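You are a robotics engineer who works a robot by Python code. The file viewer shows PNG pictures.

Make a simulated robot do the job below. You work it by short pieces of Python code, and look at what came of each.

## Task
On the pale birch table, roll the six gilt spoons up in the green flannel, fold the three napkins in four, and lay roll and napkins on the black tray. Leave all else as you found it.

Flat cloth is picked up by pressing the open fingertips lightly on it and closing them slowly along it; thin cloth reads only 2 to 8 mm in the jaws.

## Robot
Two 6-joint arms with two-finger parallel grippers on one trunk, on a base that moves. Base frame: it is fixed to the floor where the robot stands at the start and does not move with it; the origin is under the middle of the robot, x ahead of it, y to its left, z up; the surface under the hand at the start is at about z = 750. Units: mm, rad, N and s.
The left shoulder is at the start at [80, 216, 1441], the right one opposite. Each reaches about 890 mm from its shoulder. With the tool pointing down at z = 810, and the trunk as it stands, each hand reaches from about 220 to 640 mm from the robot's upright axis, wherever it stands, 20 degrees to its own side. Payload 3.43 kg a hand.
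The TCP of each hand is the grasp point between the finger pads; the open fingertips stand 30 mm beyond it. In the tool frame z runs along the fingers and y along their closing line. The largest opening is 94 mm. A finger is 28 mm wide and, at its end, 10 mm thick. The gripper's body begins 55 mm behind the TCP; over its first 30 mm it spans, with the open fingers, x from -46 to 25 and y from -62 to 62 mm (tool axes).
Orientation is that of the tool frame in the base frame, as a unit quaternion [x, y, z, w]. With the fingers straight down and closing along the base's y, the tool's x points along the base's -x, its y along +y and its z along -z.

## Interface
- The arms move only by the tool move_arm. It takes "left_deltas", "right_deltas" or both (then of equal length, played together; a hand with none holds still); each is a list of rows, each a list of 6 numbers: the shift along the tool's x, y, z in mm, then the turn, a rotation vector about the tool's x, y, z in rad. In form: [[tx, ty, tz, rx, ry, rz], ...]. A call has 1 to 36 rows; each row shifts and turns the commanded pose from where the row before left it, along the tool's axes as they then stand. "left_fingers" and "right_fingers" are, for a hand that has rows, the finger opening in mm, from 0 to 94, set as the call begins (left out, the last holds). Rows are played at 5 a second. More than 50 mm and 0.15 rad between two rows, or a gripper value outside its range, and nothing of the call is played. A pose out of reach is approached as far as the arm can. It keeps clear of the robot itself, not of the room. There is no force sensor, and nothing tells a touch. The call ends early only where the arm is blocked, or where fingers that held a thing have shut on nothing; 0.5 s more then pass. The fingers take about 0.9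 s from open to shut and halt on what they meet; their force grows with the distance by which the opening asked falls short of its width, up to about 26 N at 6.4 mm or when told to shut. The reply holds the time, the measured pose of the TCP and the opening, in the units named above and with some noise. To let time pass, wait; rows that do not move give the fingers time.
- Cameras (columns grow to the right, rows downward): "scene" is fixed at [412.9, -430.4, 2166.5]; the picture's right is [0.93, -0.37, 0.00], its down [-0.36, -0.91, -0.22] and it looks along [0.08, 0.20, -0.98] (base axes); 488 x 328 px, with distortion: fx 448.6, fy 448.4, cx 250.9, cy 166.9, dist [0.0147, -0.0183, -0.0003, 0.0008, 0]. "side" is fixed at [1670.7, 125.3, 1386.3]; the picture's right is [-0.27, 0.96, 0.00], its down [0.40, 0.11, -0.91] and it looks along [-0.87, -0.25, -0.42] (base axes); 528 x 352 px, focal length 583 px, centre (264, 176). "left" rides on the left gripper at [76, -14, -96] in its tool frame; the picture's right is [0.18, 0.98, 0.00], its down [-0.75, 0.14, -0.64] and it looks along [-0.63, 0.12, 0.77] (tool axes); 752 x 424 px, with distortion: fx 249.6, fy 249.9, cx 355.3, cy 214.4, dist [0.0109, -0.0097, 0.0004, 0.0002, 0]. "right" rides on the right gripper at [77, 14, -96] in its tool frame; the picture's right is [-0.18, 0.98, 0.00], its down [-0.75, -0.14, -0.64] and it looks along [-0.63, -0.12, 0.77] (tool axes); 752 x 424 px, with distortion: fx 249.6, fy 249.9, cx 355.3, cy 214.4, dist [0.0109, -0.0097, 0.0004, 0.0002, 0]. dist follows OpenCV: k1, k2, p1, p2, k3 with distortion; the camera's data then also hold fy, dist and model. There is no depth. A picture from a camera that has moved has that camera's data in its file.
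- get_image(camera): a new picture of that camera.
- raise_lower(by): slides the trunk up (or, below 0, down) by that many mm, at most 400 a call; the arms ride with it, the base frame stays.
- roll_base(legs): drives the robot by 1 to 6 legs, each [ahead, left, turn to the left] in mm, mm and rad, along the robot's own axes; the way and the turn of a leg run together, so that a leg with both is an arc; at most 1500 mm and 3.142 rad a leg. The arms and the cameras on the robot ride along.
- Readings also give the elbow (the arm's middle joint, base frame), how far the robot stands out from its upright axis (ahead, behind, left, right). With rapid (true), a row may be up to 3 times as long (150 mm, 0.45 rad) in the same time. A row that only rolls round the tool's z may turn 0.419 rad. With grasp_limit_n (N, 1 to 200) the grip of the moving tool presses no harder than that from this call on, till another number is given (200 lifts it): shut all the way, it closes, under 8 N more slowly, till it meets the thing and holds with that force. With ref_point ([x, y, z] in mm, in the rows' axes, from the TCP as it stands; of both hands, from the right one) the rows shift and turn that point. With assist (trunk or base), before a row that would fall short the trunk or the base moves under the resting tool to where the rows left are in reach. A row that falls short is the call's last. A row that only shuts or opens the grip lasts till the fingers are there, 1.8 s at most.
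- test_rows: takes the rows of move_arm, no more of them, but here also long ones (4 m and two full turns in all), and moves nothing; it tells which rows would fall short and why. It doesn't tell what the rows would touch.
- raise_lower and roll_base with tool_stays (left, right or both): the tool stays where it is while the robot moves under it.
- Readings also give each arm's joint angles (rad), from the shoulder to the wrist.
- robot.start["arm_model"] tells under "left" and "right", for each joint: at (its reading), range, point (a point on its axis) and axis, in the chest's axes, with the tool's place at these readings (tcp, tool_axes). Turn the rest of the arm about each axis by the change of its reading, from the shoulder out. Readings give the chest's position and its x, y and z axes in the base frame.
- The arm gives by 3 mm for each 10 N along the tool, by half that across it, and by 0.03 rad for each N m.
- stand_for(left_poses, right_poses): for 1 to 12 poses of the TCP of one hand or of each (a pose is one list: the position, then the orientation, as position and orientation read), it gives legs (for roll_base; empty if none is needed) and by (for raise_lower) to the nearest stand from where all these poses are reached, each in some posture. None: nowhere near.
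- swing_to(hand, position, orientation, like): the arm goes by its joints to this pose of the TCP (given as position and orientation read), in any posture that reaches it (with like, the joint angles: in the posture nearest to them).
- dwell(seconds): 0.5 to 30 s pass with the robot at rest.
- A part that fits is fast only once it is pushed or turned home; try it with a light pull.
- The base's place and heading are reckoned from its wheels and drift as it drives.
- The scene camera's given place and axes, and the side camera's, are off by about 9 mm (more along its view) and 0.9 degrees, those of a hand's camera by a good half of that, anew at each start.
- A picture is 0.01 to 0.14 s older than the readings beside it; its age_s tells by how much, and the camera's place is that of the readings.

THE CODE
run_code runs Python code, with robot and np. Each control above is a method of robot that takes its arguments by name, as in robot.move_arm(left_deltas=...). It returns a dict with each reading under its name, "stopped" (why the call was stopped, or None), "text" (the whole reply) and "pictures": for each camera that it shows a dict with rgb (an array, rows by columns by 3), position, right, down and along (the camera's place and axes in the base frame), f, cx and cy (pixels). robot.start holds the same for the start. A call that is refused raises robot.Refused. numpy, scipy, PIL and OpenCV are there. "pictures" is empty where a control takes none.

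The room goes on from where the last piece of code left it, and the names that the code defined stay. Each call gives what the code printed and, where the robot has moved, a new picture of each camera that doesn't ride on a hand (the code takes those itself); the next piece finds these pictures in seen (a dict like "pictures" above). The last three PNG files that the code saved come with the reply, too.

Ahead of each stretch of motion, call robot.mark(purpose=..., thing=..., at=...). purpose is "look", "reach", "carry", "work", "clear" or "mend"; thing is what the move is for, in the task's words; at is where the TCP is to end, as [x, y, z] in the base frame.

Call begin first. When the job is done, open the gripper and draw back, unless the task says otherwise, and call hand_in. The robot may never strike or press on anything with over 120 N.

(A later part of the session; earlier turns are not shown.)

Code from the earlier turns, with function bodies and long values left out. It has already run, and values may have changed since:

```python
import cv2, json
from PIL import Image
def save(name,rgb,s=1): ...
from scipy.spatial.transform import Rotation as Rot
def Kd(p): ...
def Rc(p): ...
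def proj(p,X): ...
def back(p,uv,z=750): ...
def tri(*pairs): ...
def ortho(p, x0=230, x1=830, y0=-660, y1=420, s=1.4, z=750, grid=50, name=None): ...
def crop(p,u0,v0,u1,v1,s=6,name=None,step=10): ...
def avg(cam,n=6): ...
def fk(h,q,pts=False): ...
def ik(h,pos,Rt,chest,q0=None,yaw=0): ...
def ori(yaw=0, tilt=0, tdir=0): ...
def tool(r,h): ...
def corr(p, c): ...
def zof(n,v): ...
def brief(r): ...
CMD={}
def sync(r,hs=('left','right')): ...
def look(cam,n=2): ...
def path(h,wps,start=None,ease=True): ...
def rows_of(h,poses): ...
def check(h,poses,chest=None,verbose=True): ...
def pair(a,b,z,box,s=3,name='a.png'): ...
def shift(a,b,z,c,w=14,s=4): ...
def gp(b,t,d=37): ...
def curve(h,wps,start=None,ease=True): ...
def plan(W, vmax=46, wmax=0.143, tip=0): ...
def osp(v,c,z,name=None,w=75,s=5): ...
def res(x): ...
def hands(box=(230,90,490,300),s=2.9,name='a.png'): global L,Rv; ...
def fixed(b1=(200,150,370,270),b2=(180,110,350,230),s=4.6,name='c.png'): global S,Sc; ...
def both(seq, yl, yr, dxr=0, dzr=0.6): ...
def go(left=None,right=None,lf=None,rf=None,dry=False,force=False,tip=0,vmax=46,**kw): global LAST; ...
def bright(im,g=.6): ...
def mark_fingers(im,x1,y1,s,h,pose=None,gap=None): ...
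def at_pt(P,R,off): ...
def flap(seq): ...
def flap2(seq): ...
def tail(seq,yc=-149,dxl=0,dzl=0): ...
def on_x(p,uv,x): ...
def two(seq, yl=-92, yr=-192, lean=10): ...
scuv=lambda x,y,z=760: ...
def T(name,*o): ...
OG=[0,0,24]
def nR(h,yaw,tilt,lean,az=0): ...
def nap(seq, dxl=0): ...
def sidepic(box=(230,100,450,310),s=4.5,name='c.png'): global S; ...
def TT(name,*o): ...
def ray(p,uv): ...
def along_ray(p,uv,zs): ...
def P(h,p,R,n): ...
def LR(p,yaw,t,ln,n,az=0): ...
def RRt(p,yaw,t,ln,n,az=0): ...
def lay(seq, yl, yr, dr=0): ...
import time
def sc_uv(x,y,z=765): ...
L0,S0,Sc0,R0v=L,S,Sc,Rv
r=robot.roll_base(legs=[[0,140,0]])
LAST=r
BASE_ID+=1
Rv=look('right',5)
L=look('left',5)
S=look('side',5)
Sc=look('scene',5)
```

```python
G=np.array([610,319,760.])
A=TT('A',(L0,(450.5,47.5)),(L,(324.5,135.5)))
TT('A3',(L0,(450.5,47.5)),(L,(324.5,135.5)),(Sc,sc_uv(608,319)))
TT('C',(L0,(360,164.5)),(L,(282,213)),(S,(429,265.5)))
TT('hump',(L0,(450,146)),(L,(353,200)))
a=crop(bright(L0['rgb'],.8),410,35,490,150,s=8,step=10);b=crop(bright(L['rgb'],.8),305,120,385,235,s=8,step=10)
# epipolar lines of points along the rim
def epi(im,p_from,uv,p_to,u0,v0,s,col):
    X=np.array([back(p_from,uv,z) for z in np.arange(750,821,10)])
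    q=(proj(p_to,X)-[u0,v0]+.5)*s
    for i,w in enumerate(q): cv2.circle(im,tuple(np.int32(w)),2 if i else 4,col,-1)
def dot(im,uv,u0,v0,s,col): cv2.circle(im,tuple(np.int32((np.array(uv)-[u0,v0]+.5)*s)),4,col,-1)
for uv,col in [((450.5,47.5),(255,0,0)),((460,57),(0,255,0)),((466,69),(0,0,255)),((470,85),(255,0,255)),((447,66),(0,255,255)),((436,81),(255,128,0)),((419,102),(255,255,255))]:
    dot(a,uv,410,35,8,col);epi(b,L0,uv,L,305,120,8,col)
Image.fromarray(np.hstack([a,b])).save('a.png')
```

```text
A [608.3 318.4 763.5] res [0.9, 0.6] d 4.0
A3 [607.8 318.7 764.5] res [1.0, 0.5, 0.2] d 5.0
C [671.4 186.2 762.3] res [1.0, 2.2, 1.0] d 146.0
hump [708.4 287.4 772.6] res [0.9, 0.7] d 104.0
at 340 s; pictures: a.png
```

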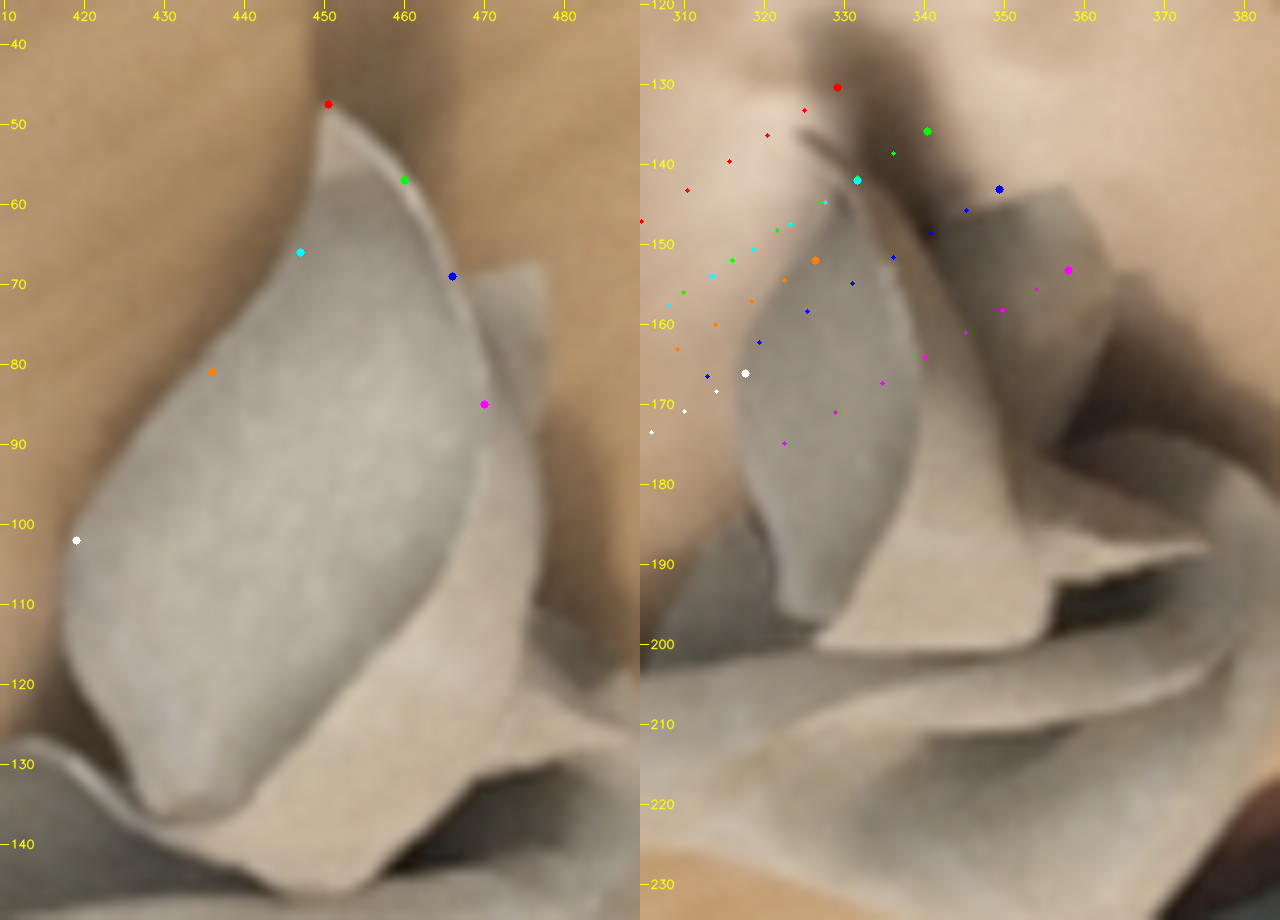

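```python
robot.mark(purpose='reach',thing='beige napkin',at=[606,321,785])
Rg=ori(0,32,0)
r=go(left=[([600,322,800],Rg,7)],lf=40,tip=30,grasp_limit_n=200)
L=look('left',4);S=look('side',4)
im=crop(bright(L['rgb'],.8),270,60,450,230,s=5,step=10)
def draw_pads(im,p,tipc,R,gap,u0,v0,s,col=(255,0,255)):
    for sg in (-1,1):
        q=np.array([[-14,sg*gap/2,0],[14,sg*gap/2,0],[14,sg*gap/2,-25],[-14,sg*gap/2,-25]])@R.T+np.array(tipc,float)
        cv2.polylines(im,[np.int32((proj(p,q)-[u0,v0]+.5)*s)],True,col,1)
draw_pads(im,L,[622,321,759.5],Rg,40,270,60,5);draw_pads(im,L,[622,321,759.5],Rg,0,270,60,5,(0,255,0))
dot(im,proj(L,A),270,60,5,(255,0,0))
Image.fromarray(im).save('a.png');sidepic(box=(410,170,528,320),s=6)
```

```text
left rows 8 max step 16 turn 0.135 ik err 0.1 margin 0.18 dq 0.13 elbow z 977 [ 0.3  -0.27  2.01  0.17 -1.21 -0.32]
t=342.0 stop=None | l [583.9, 324.0, 825.0] gap 39.8 err [-0.2, 2.0, -0.4] 0.003 | r [599.6, -49.6, 855.2] gap 0.0 err [-0.1, 2.1, 0.3] 0.002
at 342 s; pictures: scene, side, a.png, c.png
```

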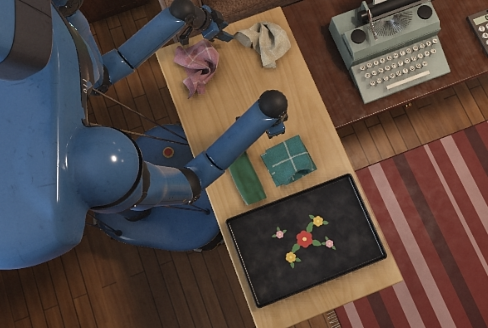

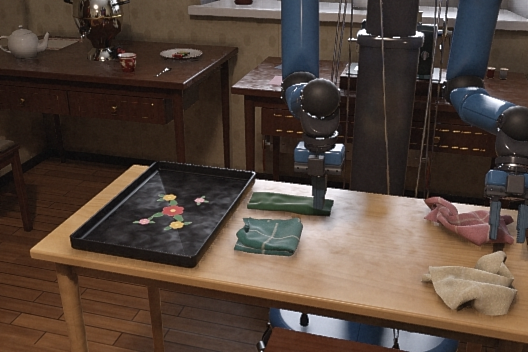

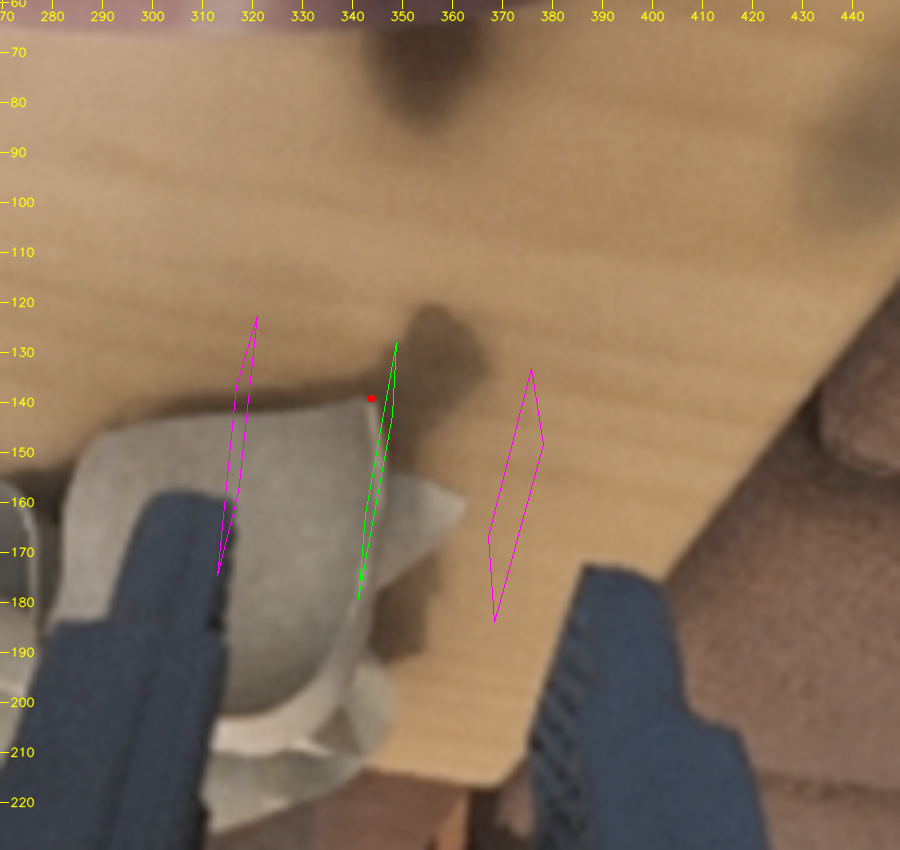

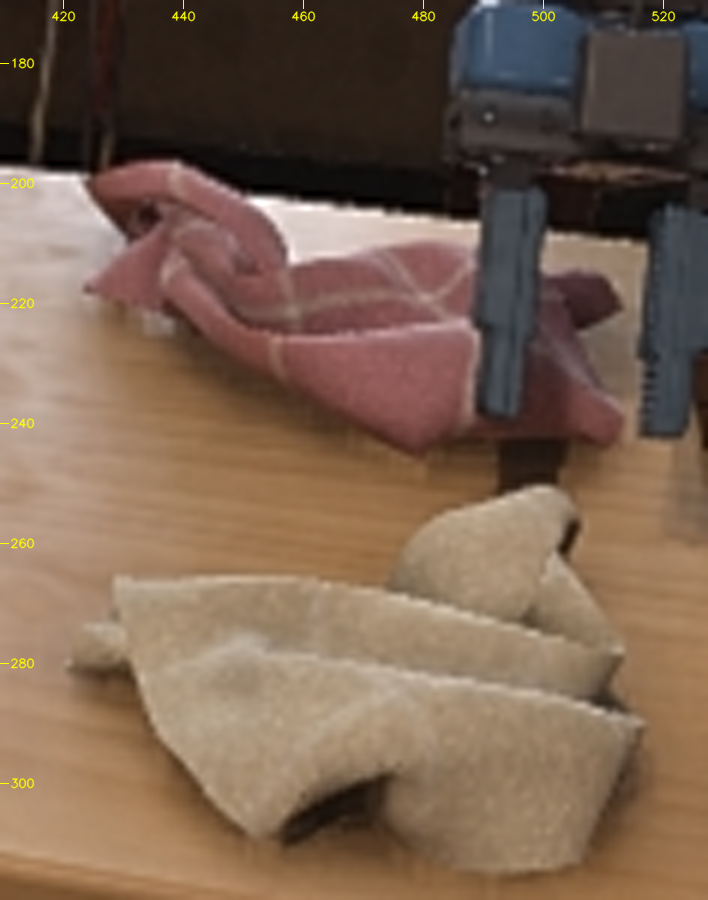

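```python
for h in CMD: CMD[h]=(CMD[h][0]+[0,2,0],CMD[h][1])
L2=L
def curve3(pa,pts_a,pb,pts_b,zs=np.arange(749,830,.25)):
    from scipy.spatial import cKDTree
    B=np.array(pts_b,float);t=np.linspace(0,len(B)-1,400);Bi=np.stack([np.interp(t,np.arange(len(B)),B[:,k]) for k in (0,1)],1);T=cKDTree(Bi)
    out=[]
    for uv in pts_a:
        X=np.array([back(pa,uv,z) for z in zs]);d,_=T.query(proj(pb,X));i=d.argmin();out.append(X[i]);print(uv,X[i].round(1),d[i].round(1))
    return np.array(out)
TT('A',(L0,(450.5,47.5)),(L2,(344,139.5)))
print('lower');lo=curve3(L2,[(338,140),(330,141),(320,141.5),(310,142),(300,143.5),(291,146)],L0,[(450.5,47.5),(449,58),(447,66),(442,74),(436,81),(427,90),(419,102),(417.5,112)])
print('upper');up=curve3(L0,[(455,51),(460,57),(463,63),(466,69),(468.5,77),(470,85),(469,95),(465,108)],L2,[(344,139.5),(345,150),(345,160),(344,170),(342,180),(338,190),(333,198),(325,202),(313,203)])
print(back(L2,(362.5,161.5),752))
```

```text
A [606.9 318.4 764.5] res [0.3, 0.3] d 5.0
lower
(338, 140) [624.9 314.8 753.5] 0.0
(330, 141) [633.1 308.7 750.2] 0.1
(320, 141.5) [637.1 300.7 749.8] 0.1
(310, 142) [638.5 292.8 751. ] 0.1
(300, 143.5) [641.4 284.8 752.2] 0.1
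(291, 146) [645.6 277.4 753.5] 0.0
upper
(455, 51) [609.6 319.8 768.2] 0.0
(460, 57) [614.1 321.2 773. ] 0.0
(463, 63) [620.  321.9 774.2] 0.0
(466, 69) [624.9 322.3 777. ] 0.0
(468.5, 77) [608.5 314.1 810. ] 0.1
(470, 85) [645.  323.2 773.5] 0.0
(469, 95) [671.4 325.  753.8] 0.0
(465, 108) [643.  308.  799.8] 0.1
[652.31952156 339.27028191 752.        ]
at 342 s; pictures: none, as the robot has not moved
```

```python
r=go(left=[([621,320,759.5],Rg,4)],lf=28,tip=30)
L=look('left',3);a=crop(bright(L['rgb'],.8),280,90,440,240,s=5,step=10)
r=go(left=[(None,None,1)],lf=0,grasp_limit_n=7.5)
L=look('left',3);b=crop(bright(L['rgb'],.8),280,90,440,240,s=5,step=10)
Image.fromarray(np.hstack([a,b])).save('a.png')
```

```text
t=343.2 stop=None | l [604.6, 319.4, 783.7] gap 27.8 err [-0.5, -0.6, -1.2] 0.004 | r [599.7, -49.6, 855.1] gap 0.0 err [0.0, 0.1, 0.2] 0.002
t=345.9 stop=None | l [604.9, 319.9, 784.7] gap 1.8 err [-0.2, -0.1, -0.2] 0.004 | r [599.6, -49.6, 855.1] gap 0.0 err [-0.1, 0.1, 0.2] 0.002
at 346 s; pictures: scene, side, a.png
```

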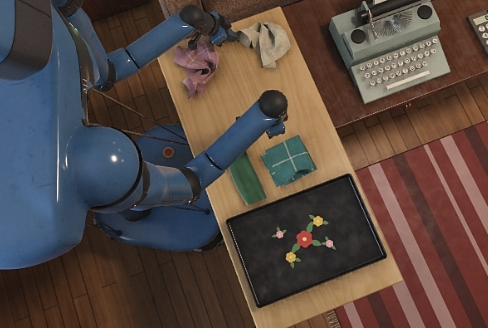

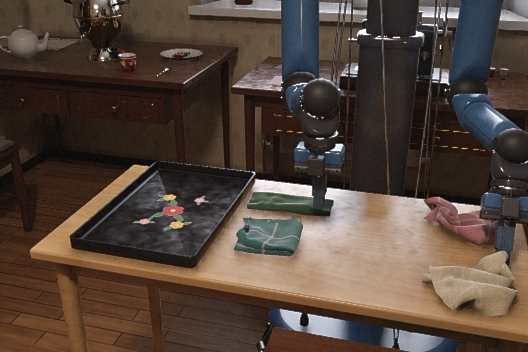

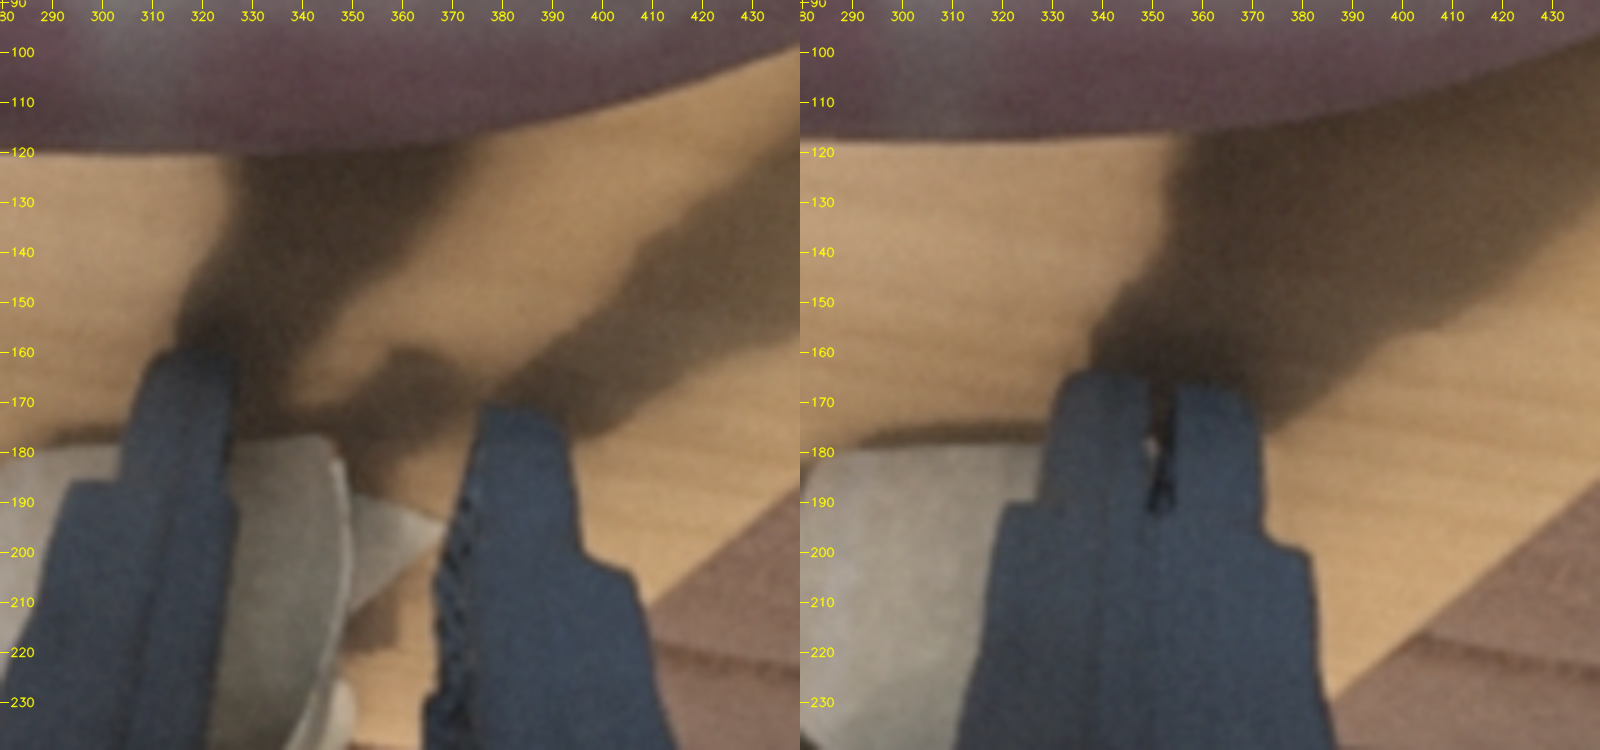

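```python
W=dict(left=[LR([650,300,850],20,38,0,4),LR([690,230,1010],55,52,0,6),LR([700,120,1125],80,64,0,6),LR([700,-5,1135],88,66,0,6)],
       right=[RRt([590,-75,870],0,15,0,4),RRt([570,-110,910],0,45,0,6),RRt([565,-110,925],0,66,0,6),RRt([565,-100,930],0,72,0,6)])
go(**W,rf=50,dry=True);
```

```text
left rows 22 max step 31 turn 0.119 ik err 0.1 margin 0.14 dq 0.08 elbow z 977 [-0.77  0.28  2.18 -0.69 -1.48 -1.08]
right rows 22 max step 16 turn 0.094 ik err 0.1 margin 0.10 dq 0.12 elbow z 977 [-0.61 -0.6   2.22 -1.   -0.7   1.09]
22 rows: every row is in reach
at 346 s; pictures: scene, side
```

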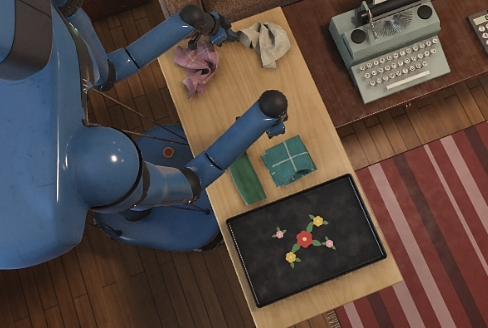

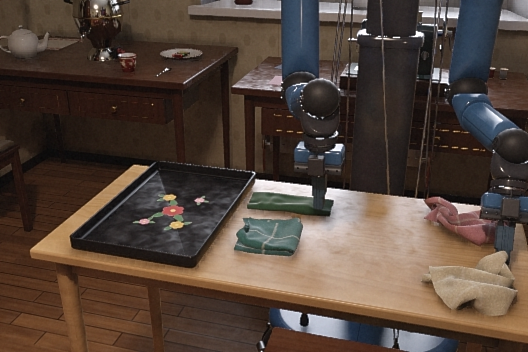

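```python
robot.mark(purpose='work',thing='beige napkin',at=[678,-5,1145])
r=go(**W,rf=50)
Rv=look('right',3);L=look('left',3)
Image.fromarray(np.hstack([bright(L['rgb'],.8),bright(Rv['rgb'],.8)])).save('a.png')
fixed(b1=(260,20,420,270),b2=(200,0,360,200),s=4)
```

```text
left rows 22 max step 31 turn 0.119 ik err 0.1 margin 0.14 dq 0.08 elbow z 977 [-0.77  0.28  2.18 -0.69 -1.48 -1.08]
right rows 22 max step 16 turn 0.094 ik err 0.1 margin 0.10 dq 0.12 elbow z 977 [-0.61 -0.6   2.22 -1.   -0.7   1.09]
t=350.7 stop=None | l [678.2, -5.2, 1144.6] gap 1.8 err [0.1, -0.2, -0.2] 0.007 | r [542.4, -99.6, 937.9] gap 50.5 err [0.2, 0.4, 0.5] 0.009
at 352 s; pictures: scene, side, a.png, c.png
```

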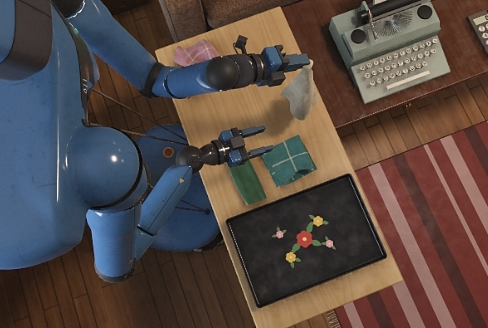

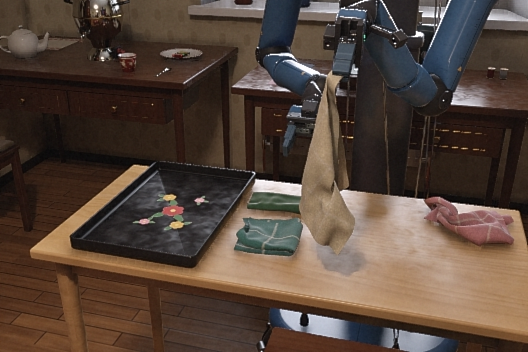

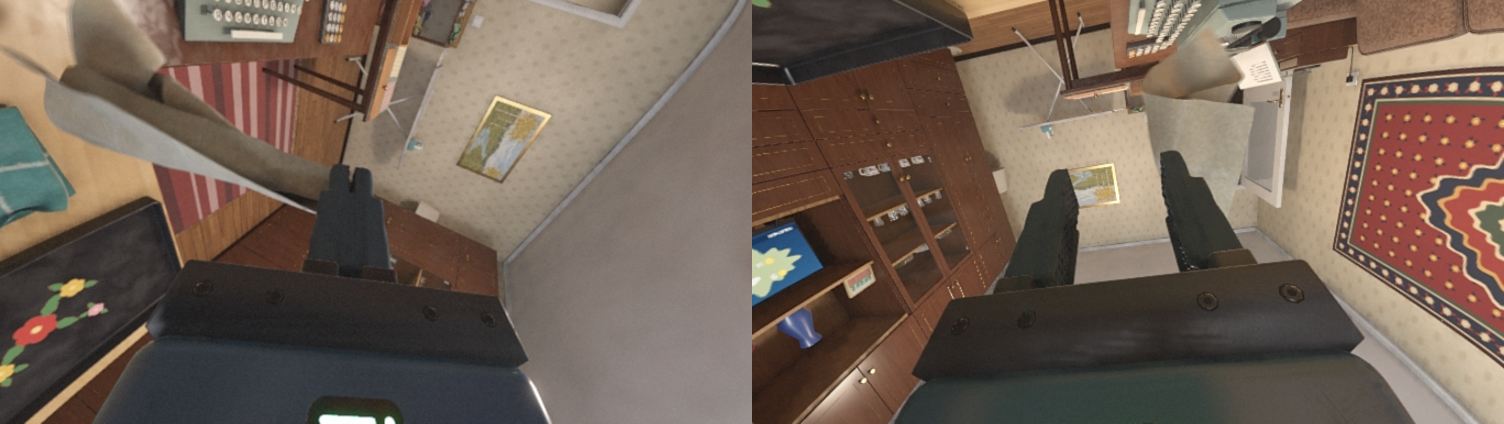

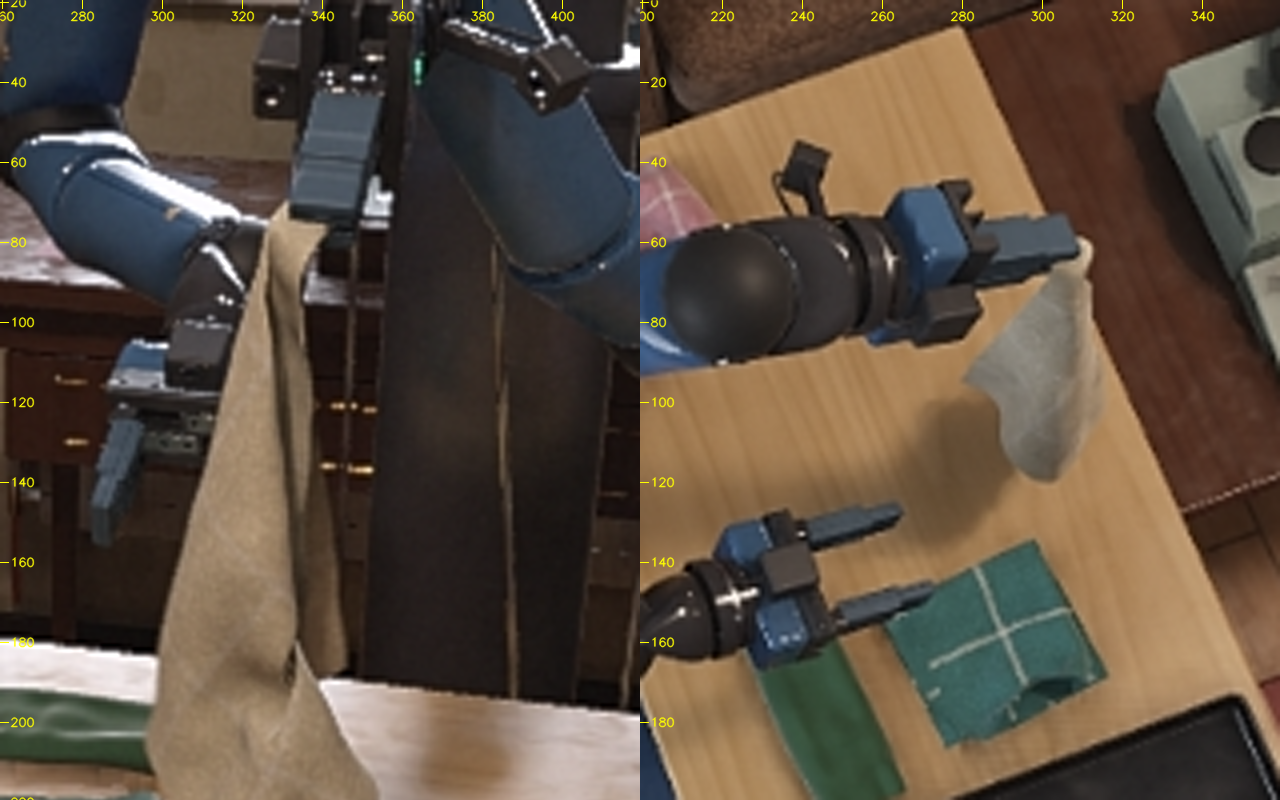

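```python
Rv=look('right',4);L=look('left',4);S=look('side',4);Sc=look('scene',4)
Image.fromarray(np.hstack([crop(bright(Rv['rgb'],.8),360,10,540,260,s=4,step=20),crop(bright(S['rgb'],.8),285,60,375,260,s=5,step=10)])).save('a.png')
Image.fromarray(crop(bright(L['rgb'],.7),0,0,380,240,s=4,step=20)).save('b.png')
Image.fromarray(crop(bright(Sc['rgb'],.8),260,45,335,130,s=9,step=10)).save('c.png')
```

```text
at 353 s; pictures: a.png, b.png, c.png
```

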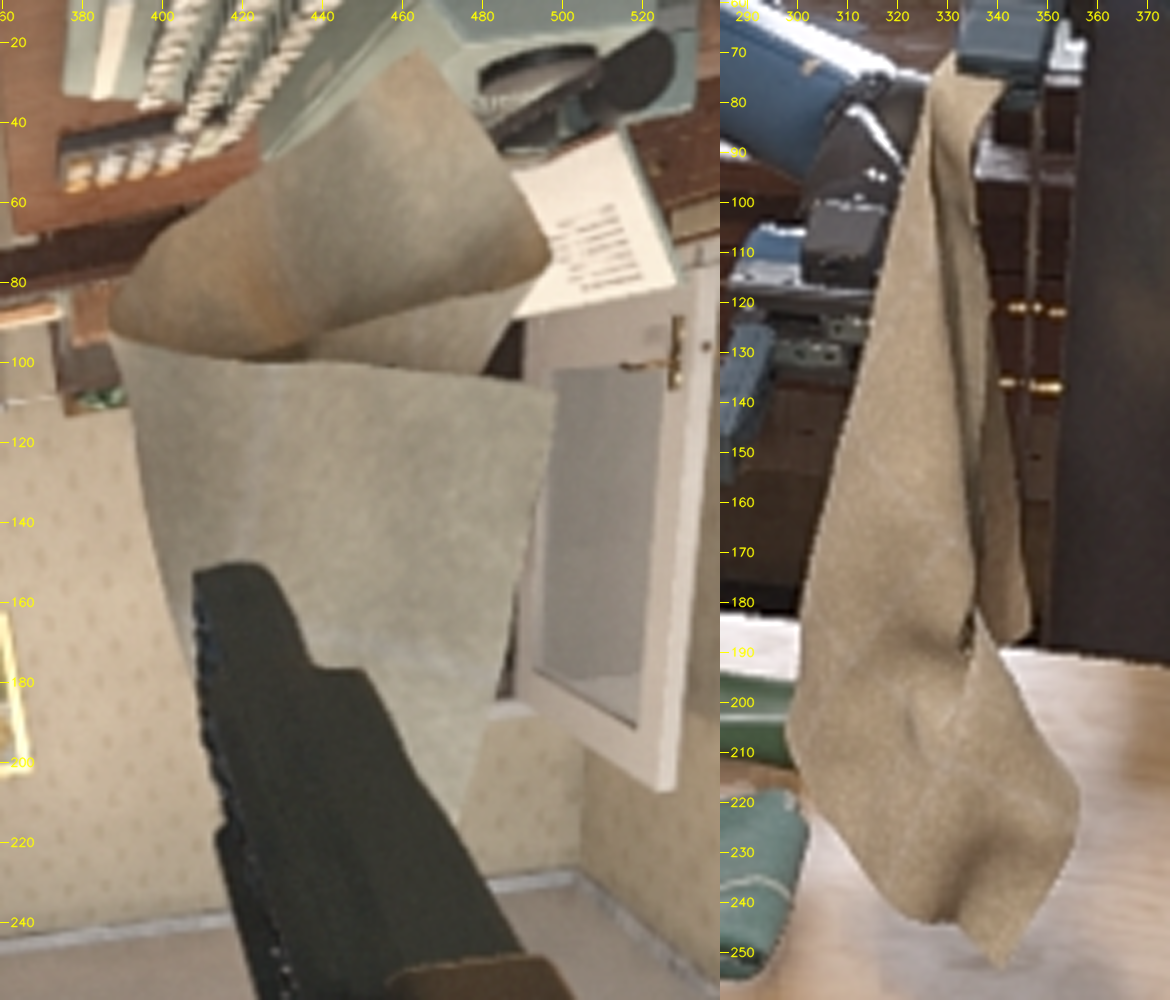

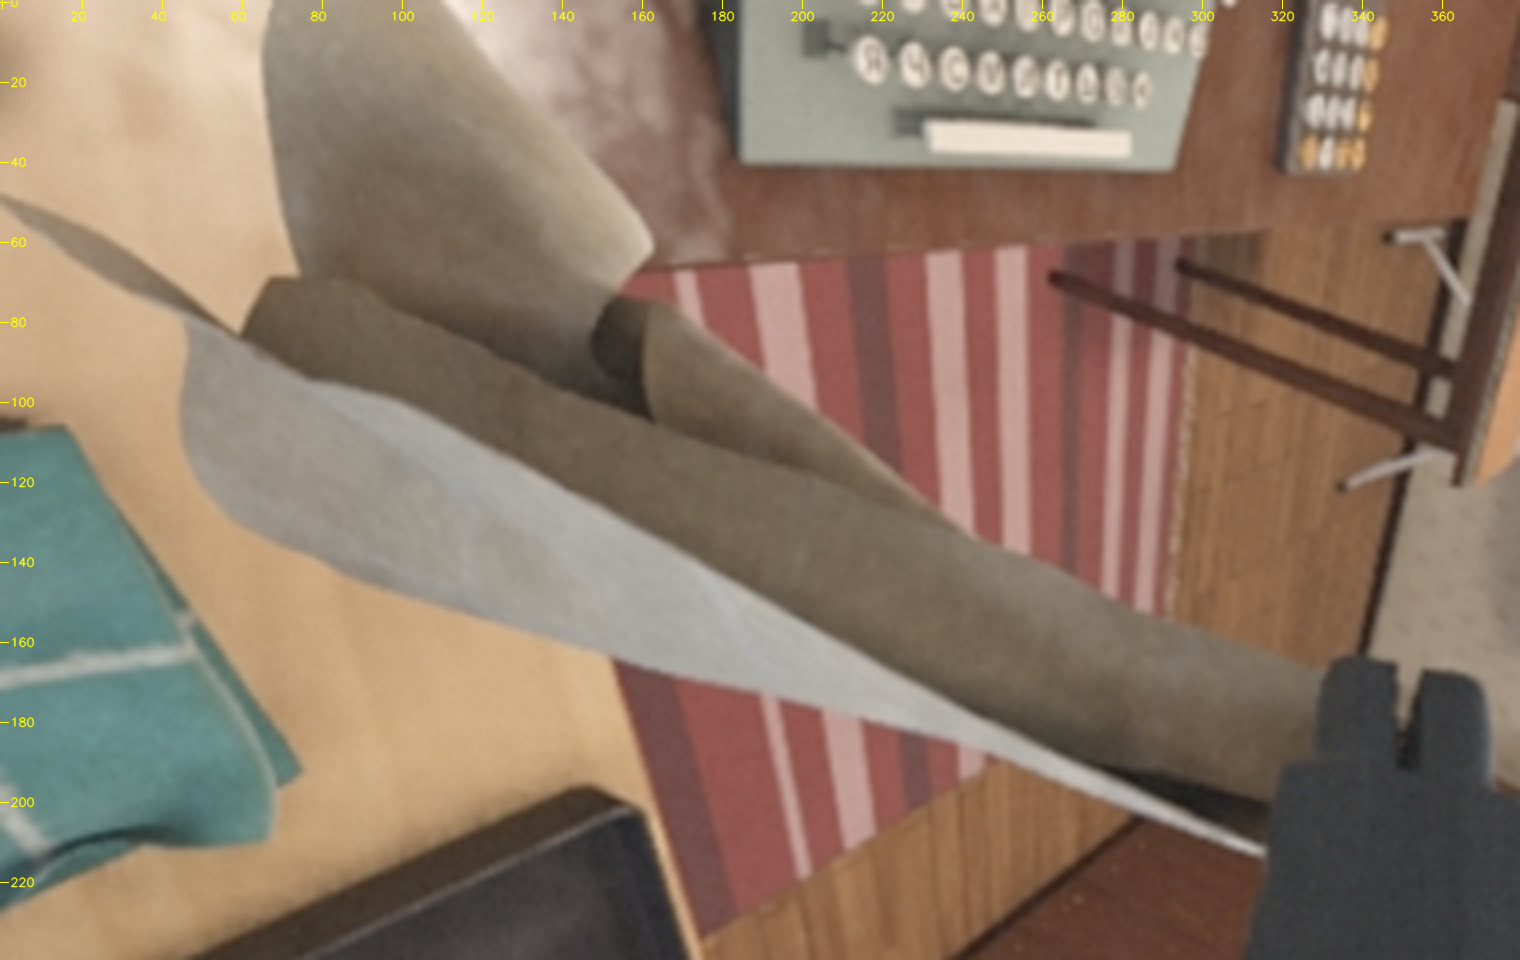

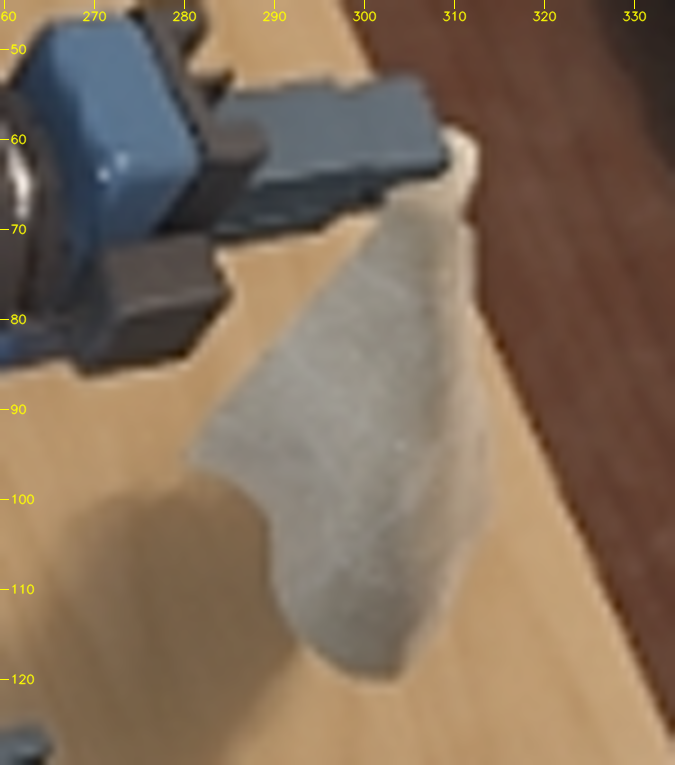

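```python
G=tool(LAST,'left')[0]+tool(LAST,'left')[1]@np.array(OG)
print(G)
B=TT('near corner',(Rv,(498.5,105)),(Sc,(280,96)),(S,(346.5,187)))
TT('near corner RS',(Rv,(498.5,105)),(S,(346.5,187)))
TT('near corner RSc',(Rv,(498.5,105)),(Sc,(280,96)))
TT('loop',(Rv,(387,92)),(Sc,(301,120)),(S,(298,206)))
TT('bottom',(Rv,(464,21)),(S,(340.5,254)))
TT('other',(Rv,(497,74)),(S,(356.5,221)))
print('L',proj(L,B))
low=curve3(Rv,[(485,104),(470,102.5),(450,101),(430,100),(410,98),(395,96)],Sc,[(280,96),(284,97.5),(288,100),(289.5,104),(290,110),(292,115),(296,118.5),(301,120)],zs=np.arange(840,960,.25))
```

```text
[ 700.07259765   -5.18589106 1134.72127168]
near corner [657.   13.8 905. ] res [0.9, 0.1, 0.4] d 235.0
near corner RS [658.7  14.2 905.4] res [0.7, 0.3] d 234.0
near corner RSc [656.6  13.7 905.6] res [0.1, 0.0] d 234.0
loop [694.9 -71.4 874.5] res [4.3, 1.0, 2.1] d 269.0
bottom [763.6  23.1 819. ] res [0.0, 0.0] d 323.0
other [737.   46.2 877.8] res [1.3, 0.7] d 265.0
L [ 0.42503133 44.36941669]
(485, 104) [668.1   7.8 903.5] 0.9
(470, 102.5) [672.4  -3.2 900.2] 0.4
(450, 101) [657.7 -24.4 896. ] 4.9
(430, 100) [680.4 -35.5 892.2] 3.4
(410, 98) [671.5 -54.5 887.8] 0.6
(395, 96) [681.  -66.4 883.5] 0.5
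at 353 s; pictures: none, as the robot has not moved
```

```python
def armpts(h,p,R,chest=None):
    q=np.array(LAST[h+'_joint angles']);ch=np.array(LAST['chest position'] if chest is None else chest,float)
    q2,e,m,el=ik(h,p,R,ch,q,LAST['robot x, y, heading'][2])
    sh=ch+[80,216*(1 if h=='left' else -1),0]
    return np.array([sh,el,p-R[:,2]*205,p+R[:,2]*30]),e,m
def polyd(A,B):
    t=np.linspace(0,1,15)[:,None]
    a=np.vstack([A[i]*(1-t)+A[i+1]*t for i in range(3)]);b=np.vstack([B[i]*(1-t)+B[i+1]*t for i in range(3)])
    return np.linalg.norm(a[:,None]-b[None],axis=2).min()
def clear(l,r_,chest=None):
    A,e1,m1=armpts('left',l[0],l[1],chest);Bq,e2,m2=armpts('right',r_[0],r_[1],chest)
    return 'clear %.0f  err %.0f/%.0f margin %.2f/%.2f  Lel %s Rwr %s'%(polyd(A,Bq),e1,e2,m1,m2,A[1].round(),Bq[2].round())
rel=B-G
for yg,azl,azr,zg,tl in [(-5,0,0,1135,66),(-5,20,0,1135,66),(-60,20,0,1135,66),(-60,20,-10,1135,66),(-90,15,-15,1135,66),(-90,25,-10,1160,66),(-120,15,-20,1160,66),(-120,25,-10,1160,66),(-60,30,0,1180,66),(-60,35,0,1180,75),(-30,35,0,1200,75)]:
    g=np.array([690,yg,zg]);b=g+Rot.from_euler('z',azl,degrees=True).apply(rel)
    l=LR(g,88,tl,0,1,azl);r_=RRt(b+[10,0,5],0,76,0,1,azr)
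    print(yg,azl,azr,zg,'mis',180+azr-112-azl,b.round(),clear(l,r_))
```

```text
-5 0 0 1135 mis 68 [647.  14. 905.] clear 154  err 0/0 margin 0.36/0.72  Lel [ 322.  155. 1002.] Rwr [435.  14. 966.]
-5 20 0 1135 mis 48 [643.  -2. 905.] clear 138  err 0/0 margin 0.34/0.69  Lel [ 339.  113. 1022.] Rwr [431.  -2. 966.]
-60 20 0 1135 mis 48 [643. -57. 905.] clear 155  err 0/0 margin 0.33/0.62  Lel [ 346.   80. 1040.] Rwr [431. -57. 966.]
-60 20 -10 1135 mis 38 [643. -57. 905.] clear 138  err 0/0 margin 0.33/0.67  Lel [ 346.   80. 1040.] Rwr [434. -18. 966.]
-90 15 -15 1135 mis 38 [643. -83. 905.] clear 141  err 0/0 margin 0.38/0.67  Lel [ 344.   73. 1043.] Rwr [439. -25. 966.]
-90 25 -10 1160 mis 33 [643. -91. 930.] clear 135  err 0/0 margin 0.25/0.55  Lel [ 360.   43. 1070.] Rwr [434. -52. 991.]
-120 15 -20 1160 mis 33 [ 643. -113.  930.] clear 132  err 0/0 margin 0.35/0.59  Lel [ 353.   46. 1065.] Rwr [445. -37. 991.]
-120 25 -10 1160 mis 33 [ 643. -121.  930.] clear 149  err 0/0 margin 0.26/0.52  Lel [ 361.   26. 1085.] Rwr [434. -82. 991.]
-60 30 0 1180 mis 38 [643. -65. 950.] clear 128  err 0/0 margin 0.19/0.47  Lel [ 368.   43. 1075.] Rwr [ 431.  -65. 1011.]
-60 35 0 1180 mis 33 [644. -69. 950.] clear 122  err 0/0 margin 0.25/0.46  Lel [ 361.   42. 1072.] Rwr [ 432.  -69. 1011.]
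-30 35 0 1200 mis 33 [644. -39. 970.] clear 97  err 0/0 margin 0.25/0.44  Lel [ 364.   52. 1066.] Rwr [ 432.  -39. 1031.]
at 353 s; pictures: none, as the robot has not moved
```

```python
robot.mark(purpose='reach',thing='beige napkin',at=[575,-80,950])
r=go(left=[LR([690,-90,1160],88,66,0,9,25)],right=[RRt([590,-84,945],0,76,0,9,-10)],rf=60,grasp_limit_n=7.5)
time.sleep(1.0)
Rv=look('right',4);L=look('left',3);S=look('side',4);Sc=look('scene',4)
Image.fromarray(np.hstack([crop(bright(Rv['rgb'],.8),250,10,470,260,s=4,step=20),crop(bright(S['rgb'],.8),245,45,335,245,s=5,step=10)])).save('a.png')
Image.fromarray(crop(bright(Sc['rgb'],.8),250,70,345,165,s=8,step=10)).save('c.png')
```

```text
left rows 9 max step 16 turn 0.072 ik err 0.1 margin 0.25 dq 0.09 elbow z 1005 [-1.01  0.63  1.66 -1.17 -1.75 -0.68]
right rows 9 max step 6 turn 0.031 ik err 0.1 margin 0.34 dq 0.05 elbow z 998 [-0.77 -0.44  2.14 -1.19 -1.    1.26]
9 rows: left hand would fall short: row 8 (row 8: the arm would meet the robot's body; short by 4.0 mm and 0.017 rad; no clear posture reaches the last pose from here; it does with the base -100.0 mm ahead and 0.0 to the left; it does with the tool turned by [-0.122, 0.227, -0.017] rad about the base axes; with assist the robot looks for a place from which the rows are in reach)
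Traceback (most recent call last):
  File "code156", line 2, in <module>
    r=go(left=[LR([690,-90,1160],88,66,0,9,25)],right=[RRt([590,-84,945],0,76,0,9,-10)],rf=60,grasp_limit_n=7.5)
  File "code27", line 18, in go
    if not ok and not force: raise Exception('not in reach; nothing moved')
                             ^^^^^^^^^^^^^^^^^^^^^^^^^^^^^^^^^^^^^^^^^^^^^^
Exception: not in reach; nothing moved
at 353 s; pictures: scene, side
```

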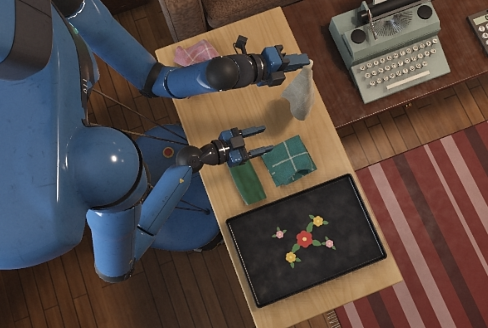

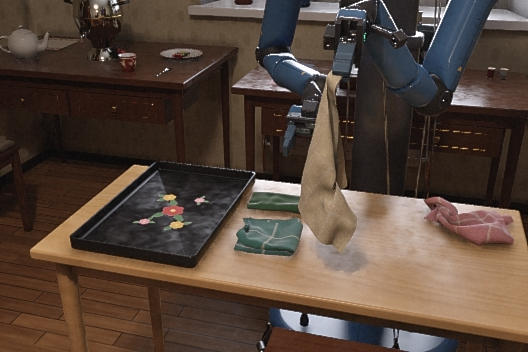

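```python
for xg,yg,azl,azr,zg in [(715,-70,25,-10,1150),(725,-80,25,-12,1150),(730,-70,30,-8,1150),(740,-70,33,-8,1140)]:
    g=np.array([xg,yg,zg]);b=g+Rot.from_euler('z',azl,degrees=True).apply(rel)
    l=LR(g,88,66,0,9,azl);r_=RRt(b+[10,0,5],0,76,0,9,azr)
    print(xg,yg,azl,azr,zg,'mis',180+azr-112-azl,b.round(),clear(l,r_))
    go(left=[l],right=[r_],dry=True)
```

```text
715 -70 25 -10 1150 mis 33 [668. -71. 920.] clear 140  err 0/0 margin 0.31/0.65  Lel [ 369.   56. 1065.] Rwr [459. -32. 981.]
left rows 9 max step 13 turn 0.072 ik err 0.1 margin 0.31 dq 0.09 elbow z 1005 [-0.94  0.61  1.67 -1.13 -1.7  -0.68]
right rows 9 max step 20 turn 0.031 ik err 0.0 margin 0.35 dq 0.06 elbow z 979 [-0.58 -0.23  1.92 -1.12 -0.83  1.17]
9 rows: every row is in reach
725 -80 25 -12 1150 mis 31 [678. -81. 920.] clear 144  err 0/0 margin 0.32/0.67  Lel [ 375.   50. 1073.] Rwr [471. -35. 981.]
left rows 9 max step 15 turn 0.072 ik err 0.1 margin 0.32 dq 0.10 elbow z 1005 [-0.94  0.64  1.6  -1.12 -1.69 -0.66]
right rows 9 max step 21 turn 0.037 ik err 0.1 margin 0.35 dq 0.07 elbow z 978 [-0.55 -0.2   1.9  -1.12 -0.84  1.17]
9 rows: every row is in reach
730 -70 30 -8 1150 mis 30 [683. -75. 920.] clear 149  err 0/0 margin 0.28/0.66  Lel [ 383.   45. 1081.] Rwr [473. -44. 981.]
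left rows 9 max step 14 turn 0.087 ik err 0.1 margin 0.28 dq 0.11 elbow z 1005 [-0.92  0.67  1.54 -1.16 -1.73 -0.61]
right rows 9 max step 22 turn 0.026 ik err 0.1 margin 0.35 dq 0.07 elbow z 979 [-0.51 -0.21  1.9  -1.06 -0.75  1.1 ]
9 rows: every row is in reach
740 -70 33 -8 1140 mis 27 [694. -78. 910.] clear 160  err 0/0 margin 0.28/0.72  Lel [ 390.   41. 1089.] Rwr [484. -47. 971.]
left rows 9 max step 15 turn 0.096 ik err 0.1 margin 0.28 dq 0.12 elbow z 1005 [-0.91  0.7   1.45 -1.17 -1.73 -0.54]
right rows 9 max step 24 turn 0.026 ik err 0.1 margin 0.35 dq 0.07 elbow z 978 [-0.49 -0.19  1.85 -1.07 -0.71  1.12]
9 rows: every row is in reach
at 353 s; pictures: scene, side
```

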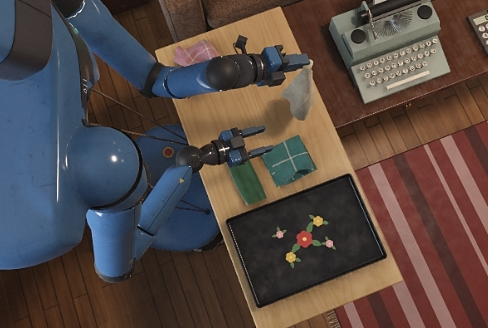

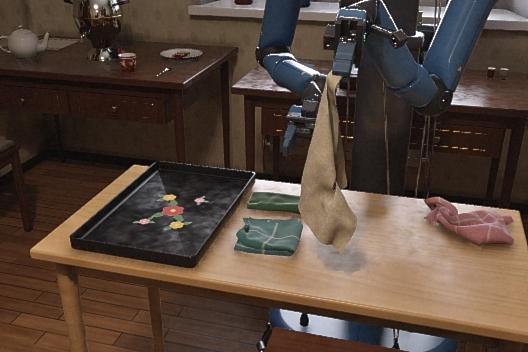

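```python
robot.mark(purpose='reach',thing='beige napkin',at=[610,-72,935])
r=go(left=[LR([735,-65,1145],88,66,0,10,34)],right=[RRt([632,-72,928],0,76,0,10,-9)],rf=56,grasp_limit_n=7.5)
time.sleep(1.0)
Rv=look('right',4);L=look('left',3);S=look('side',4);Sc=look('scene',4)
Image.fromarray(np.hstack([crop(bright(Rv['rgb'],.8),250,10,470,260,s=4,step=20),crop(bright(S['rgb'],.8),245,45,335,245,s=5,step=10)])).save('a.png')
Image.fromarray(crop(bright(Sc['rgb'],.8),260,60,355,155,s=8,step=10)).save('c.png')
```

```text
left rows 10 max step 12 turn 0.088 ik err 0.1 margin 0.25 dq 0.11 elbow z 1005 [-0.91  0.7   1.47 -1.19 -1.75 -0.55]
right rows 10 max step 11 turn 0.025 ik err 0.1 margin 0.35 dq 0.04 elbow z 987 [-0.67 -0.34  2.01 -1.16 -0.89  1.22]
t=355.2 stop=None | l [717.2, -76.4, 1155.1] gap 1.8 err [0.4, 0.9, 0.3] 0.006 | r [609.0, -68.7, 933.4] gap 56.5 err [0.0, -0.3, -0.4] 0.006
at 356 s; pictures: scene, side, a.png, c.png
```

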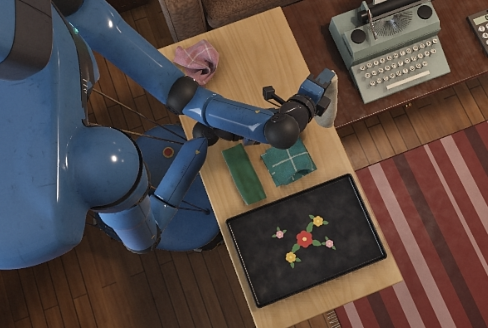

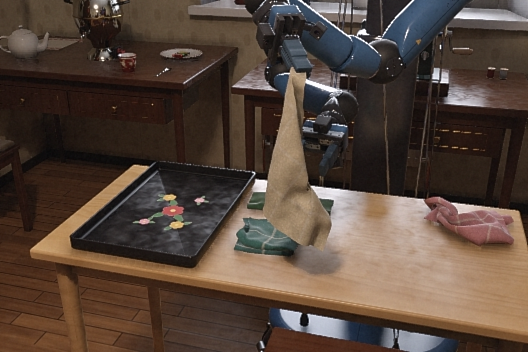

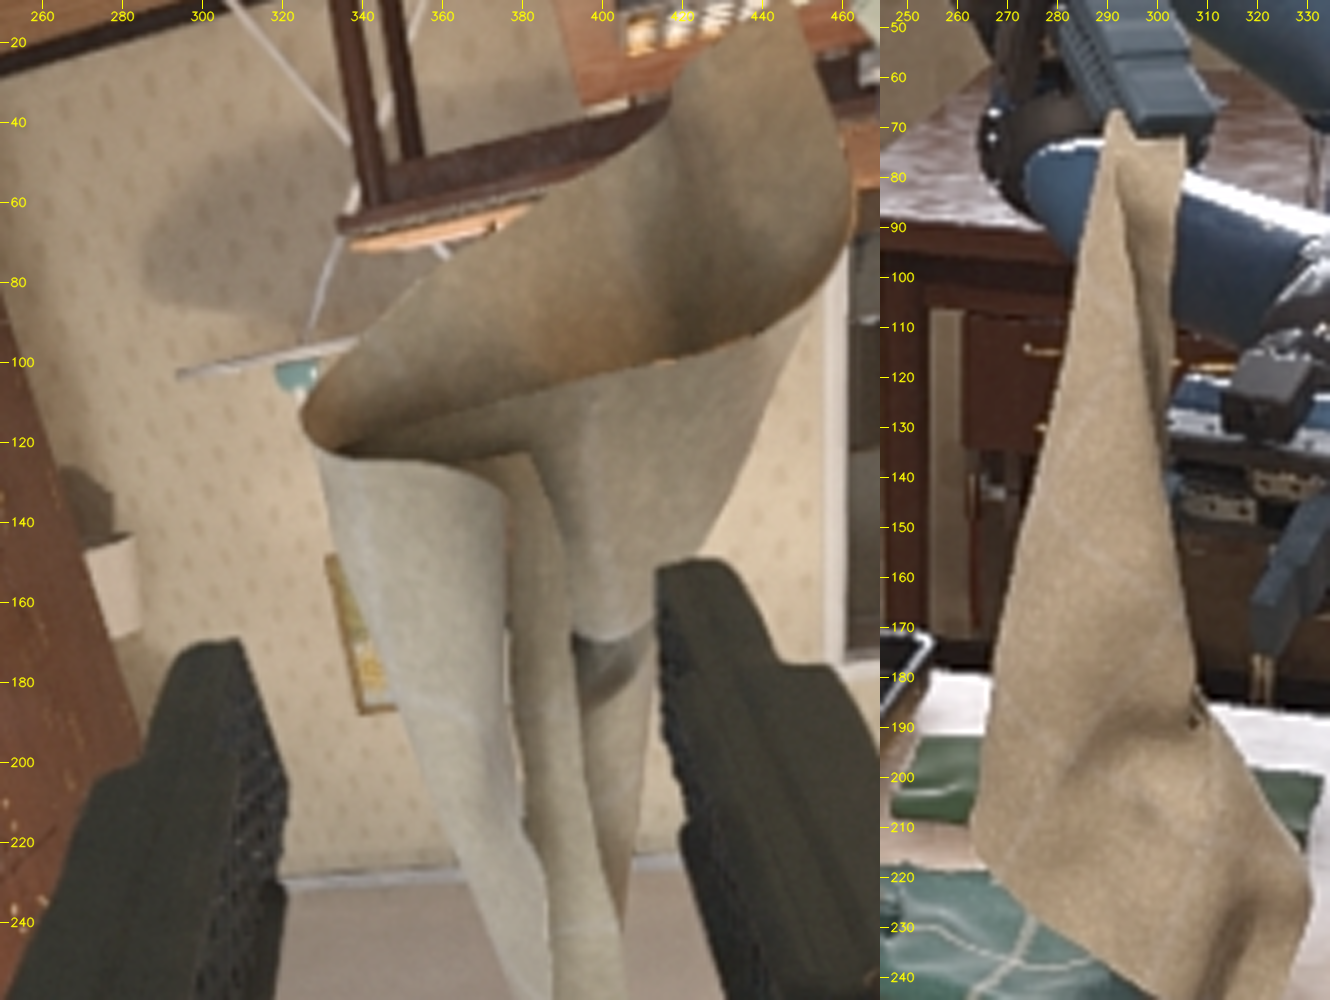

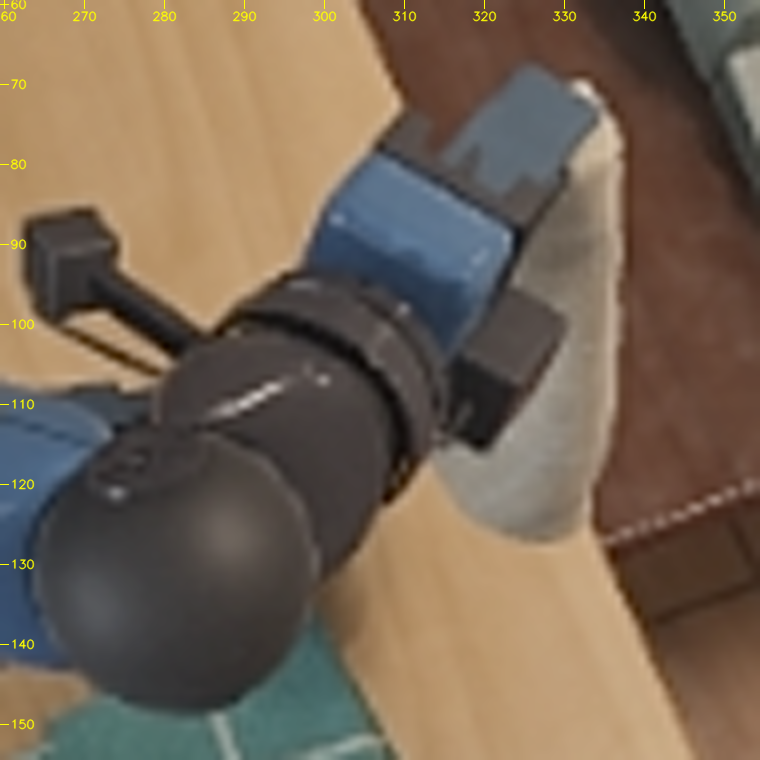

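```python
G=tool(LAST,'left')[0]+tool(LAST,'left')[1]@np.array(OG)
pred=G+Rot.from_euler('z',34,degrees=True).apply(rel);print(pred,proj(Rv,pred))
v=ray(Rv,(375.5,133))[0]
for t in range(150,240,10):
    X=Rv['position']+v*t;print(t,X.round(1),np.linalg.norm(X-G).round(1),proj(S,X).round(1))
R1=Rv
```

```text
[689.03753624 -72.56867749 915.4789472 ] [372.98306239 141.71627778]
150 [645.7 -63.7 903.3] 258.0 [308.4 180.5]
160 [655.5 -65.1 904.7] 253.5 [306.7 181.8]
170 [665.3 -66.5 906.1] 249.2 [305.  183.1]
180 [675.1 -67.8 907.5] 245.3 [303.3 184.4]
190 [684.9 -69.2 908.9] 241.7 [301.5 185.8]
200 [694.7 -70.6 910.4] 238.4 [299.7 187.2]
210 [704.5 -72.  911.8] 235.6 [297.9 188.6]
220 [714.3 -73.4 913.2] 233.2 [296.1 190. ]
230 [724.1 -74.8 914.6] 231.1 [294.2 191.5]
at 356 s; pictures: none, as the robot has not moved
```

```python
Rv=look('right',3);L=look('left',3)
im=crop(bright(L['rgb'],.7),0,0,220,180,s=5,step=20)
for t in range(170,240,10): dot(im,proj(L,Rv['position']+v*t),0,0,5,(255,0,0) if t!=200 else (0,255,0));print(t,proj(L,Rv['position']+v*t).round(1))
Image.fromarray(np.hstack([im,crop(bright(Rv['rgb'],.8),310,100,420,200,s=9,step=10)])).save('a.png')
```

```text
170 [-45.  17.]
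180 [-30.5  24.8]
190 [-11.9  34.6]
200 [ 8. 45.]
210 [27.7 55.3]
220 [46.6 65.1]
230 [64.4 74.4]
at 356 s; pictures: none, as the robot has not moved
```

```python
b=crop(bright(Rv['rgb'],.8),310,100,420,200,s=9,step=10)
print(im.shape,b.shape)
Image.fromarray(im).save('a.png');Image.fromarray(b).save('b.png')
```

```text
(900, 1100, 3) (900, 990, 3)
at 356 s; pictures: a.png, b.png
```

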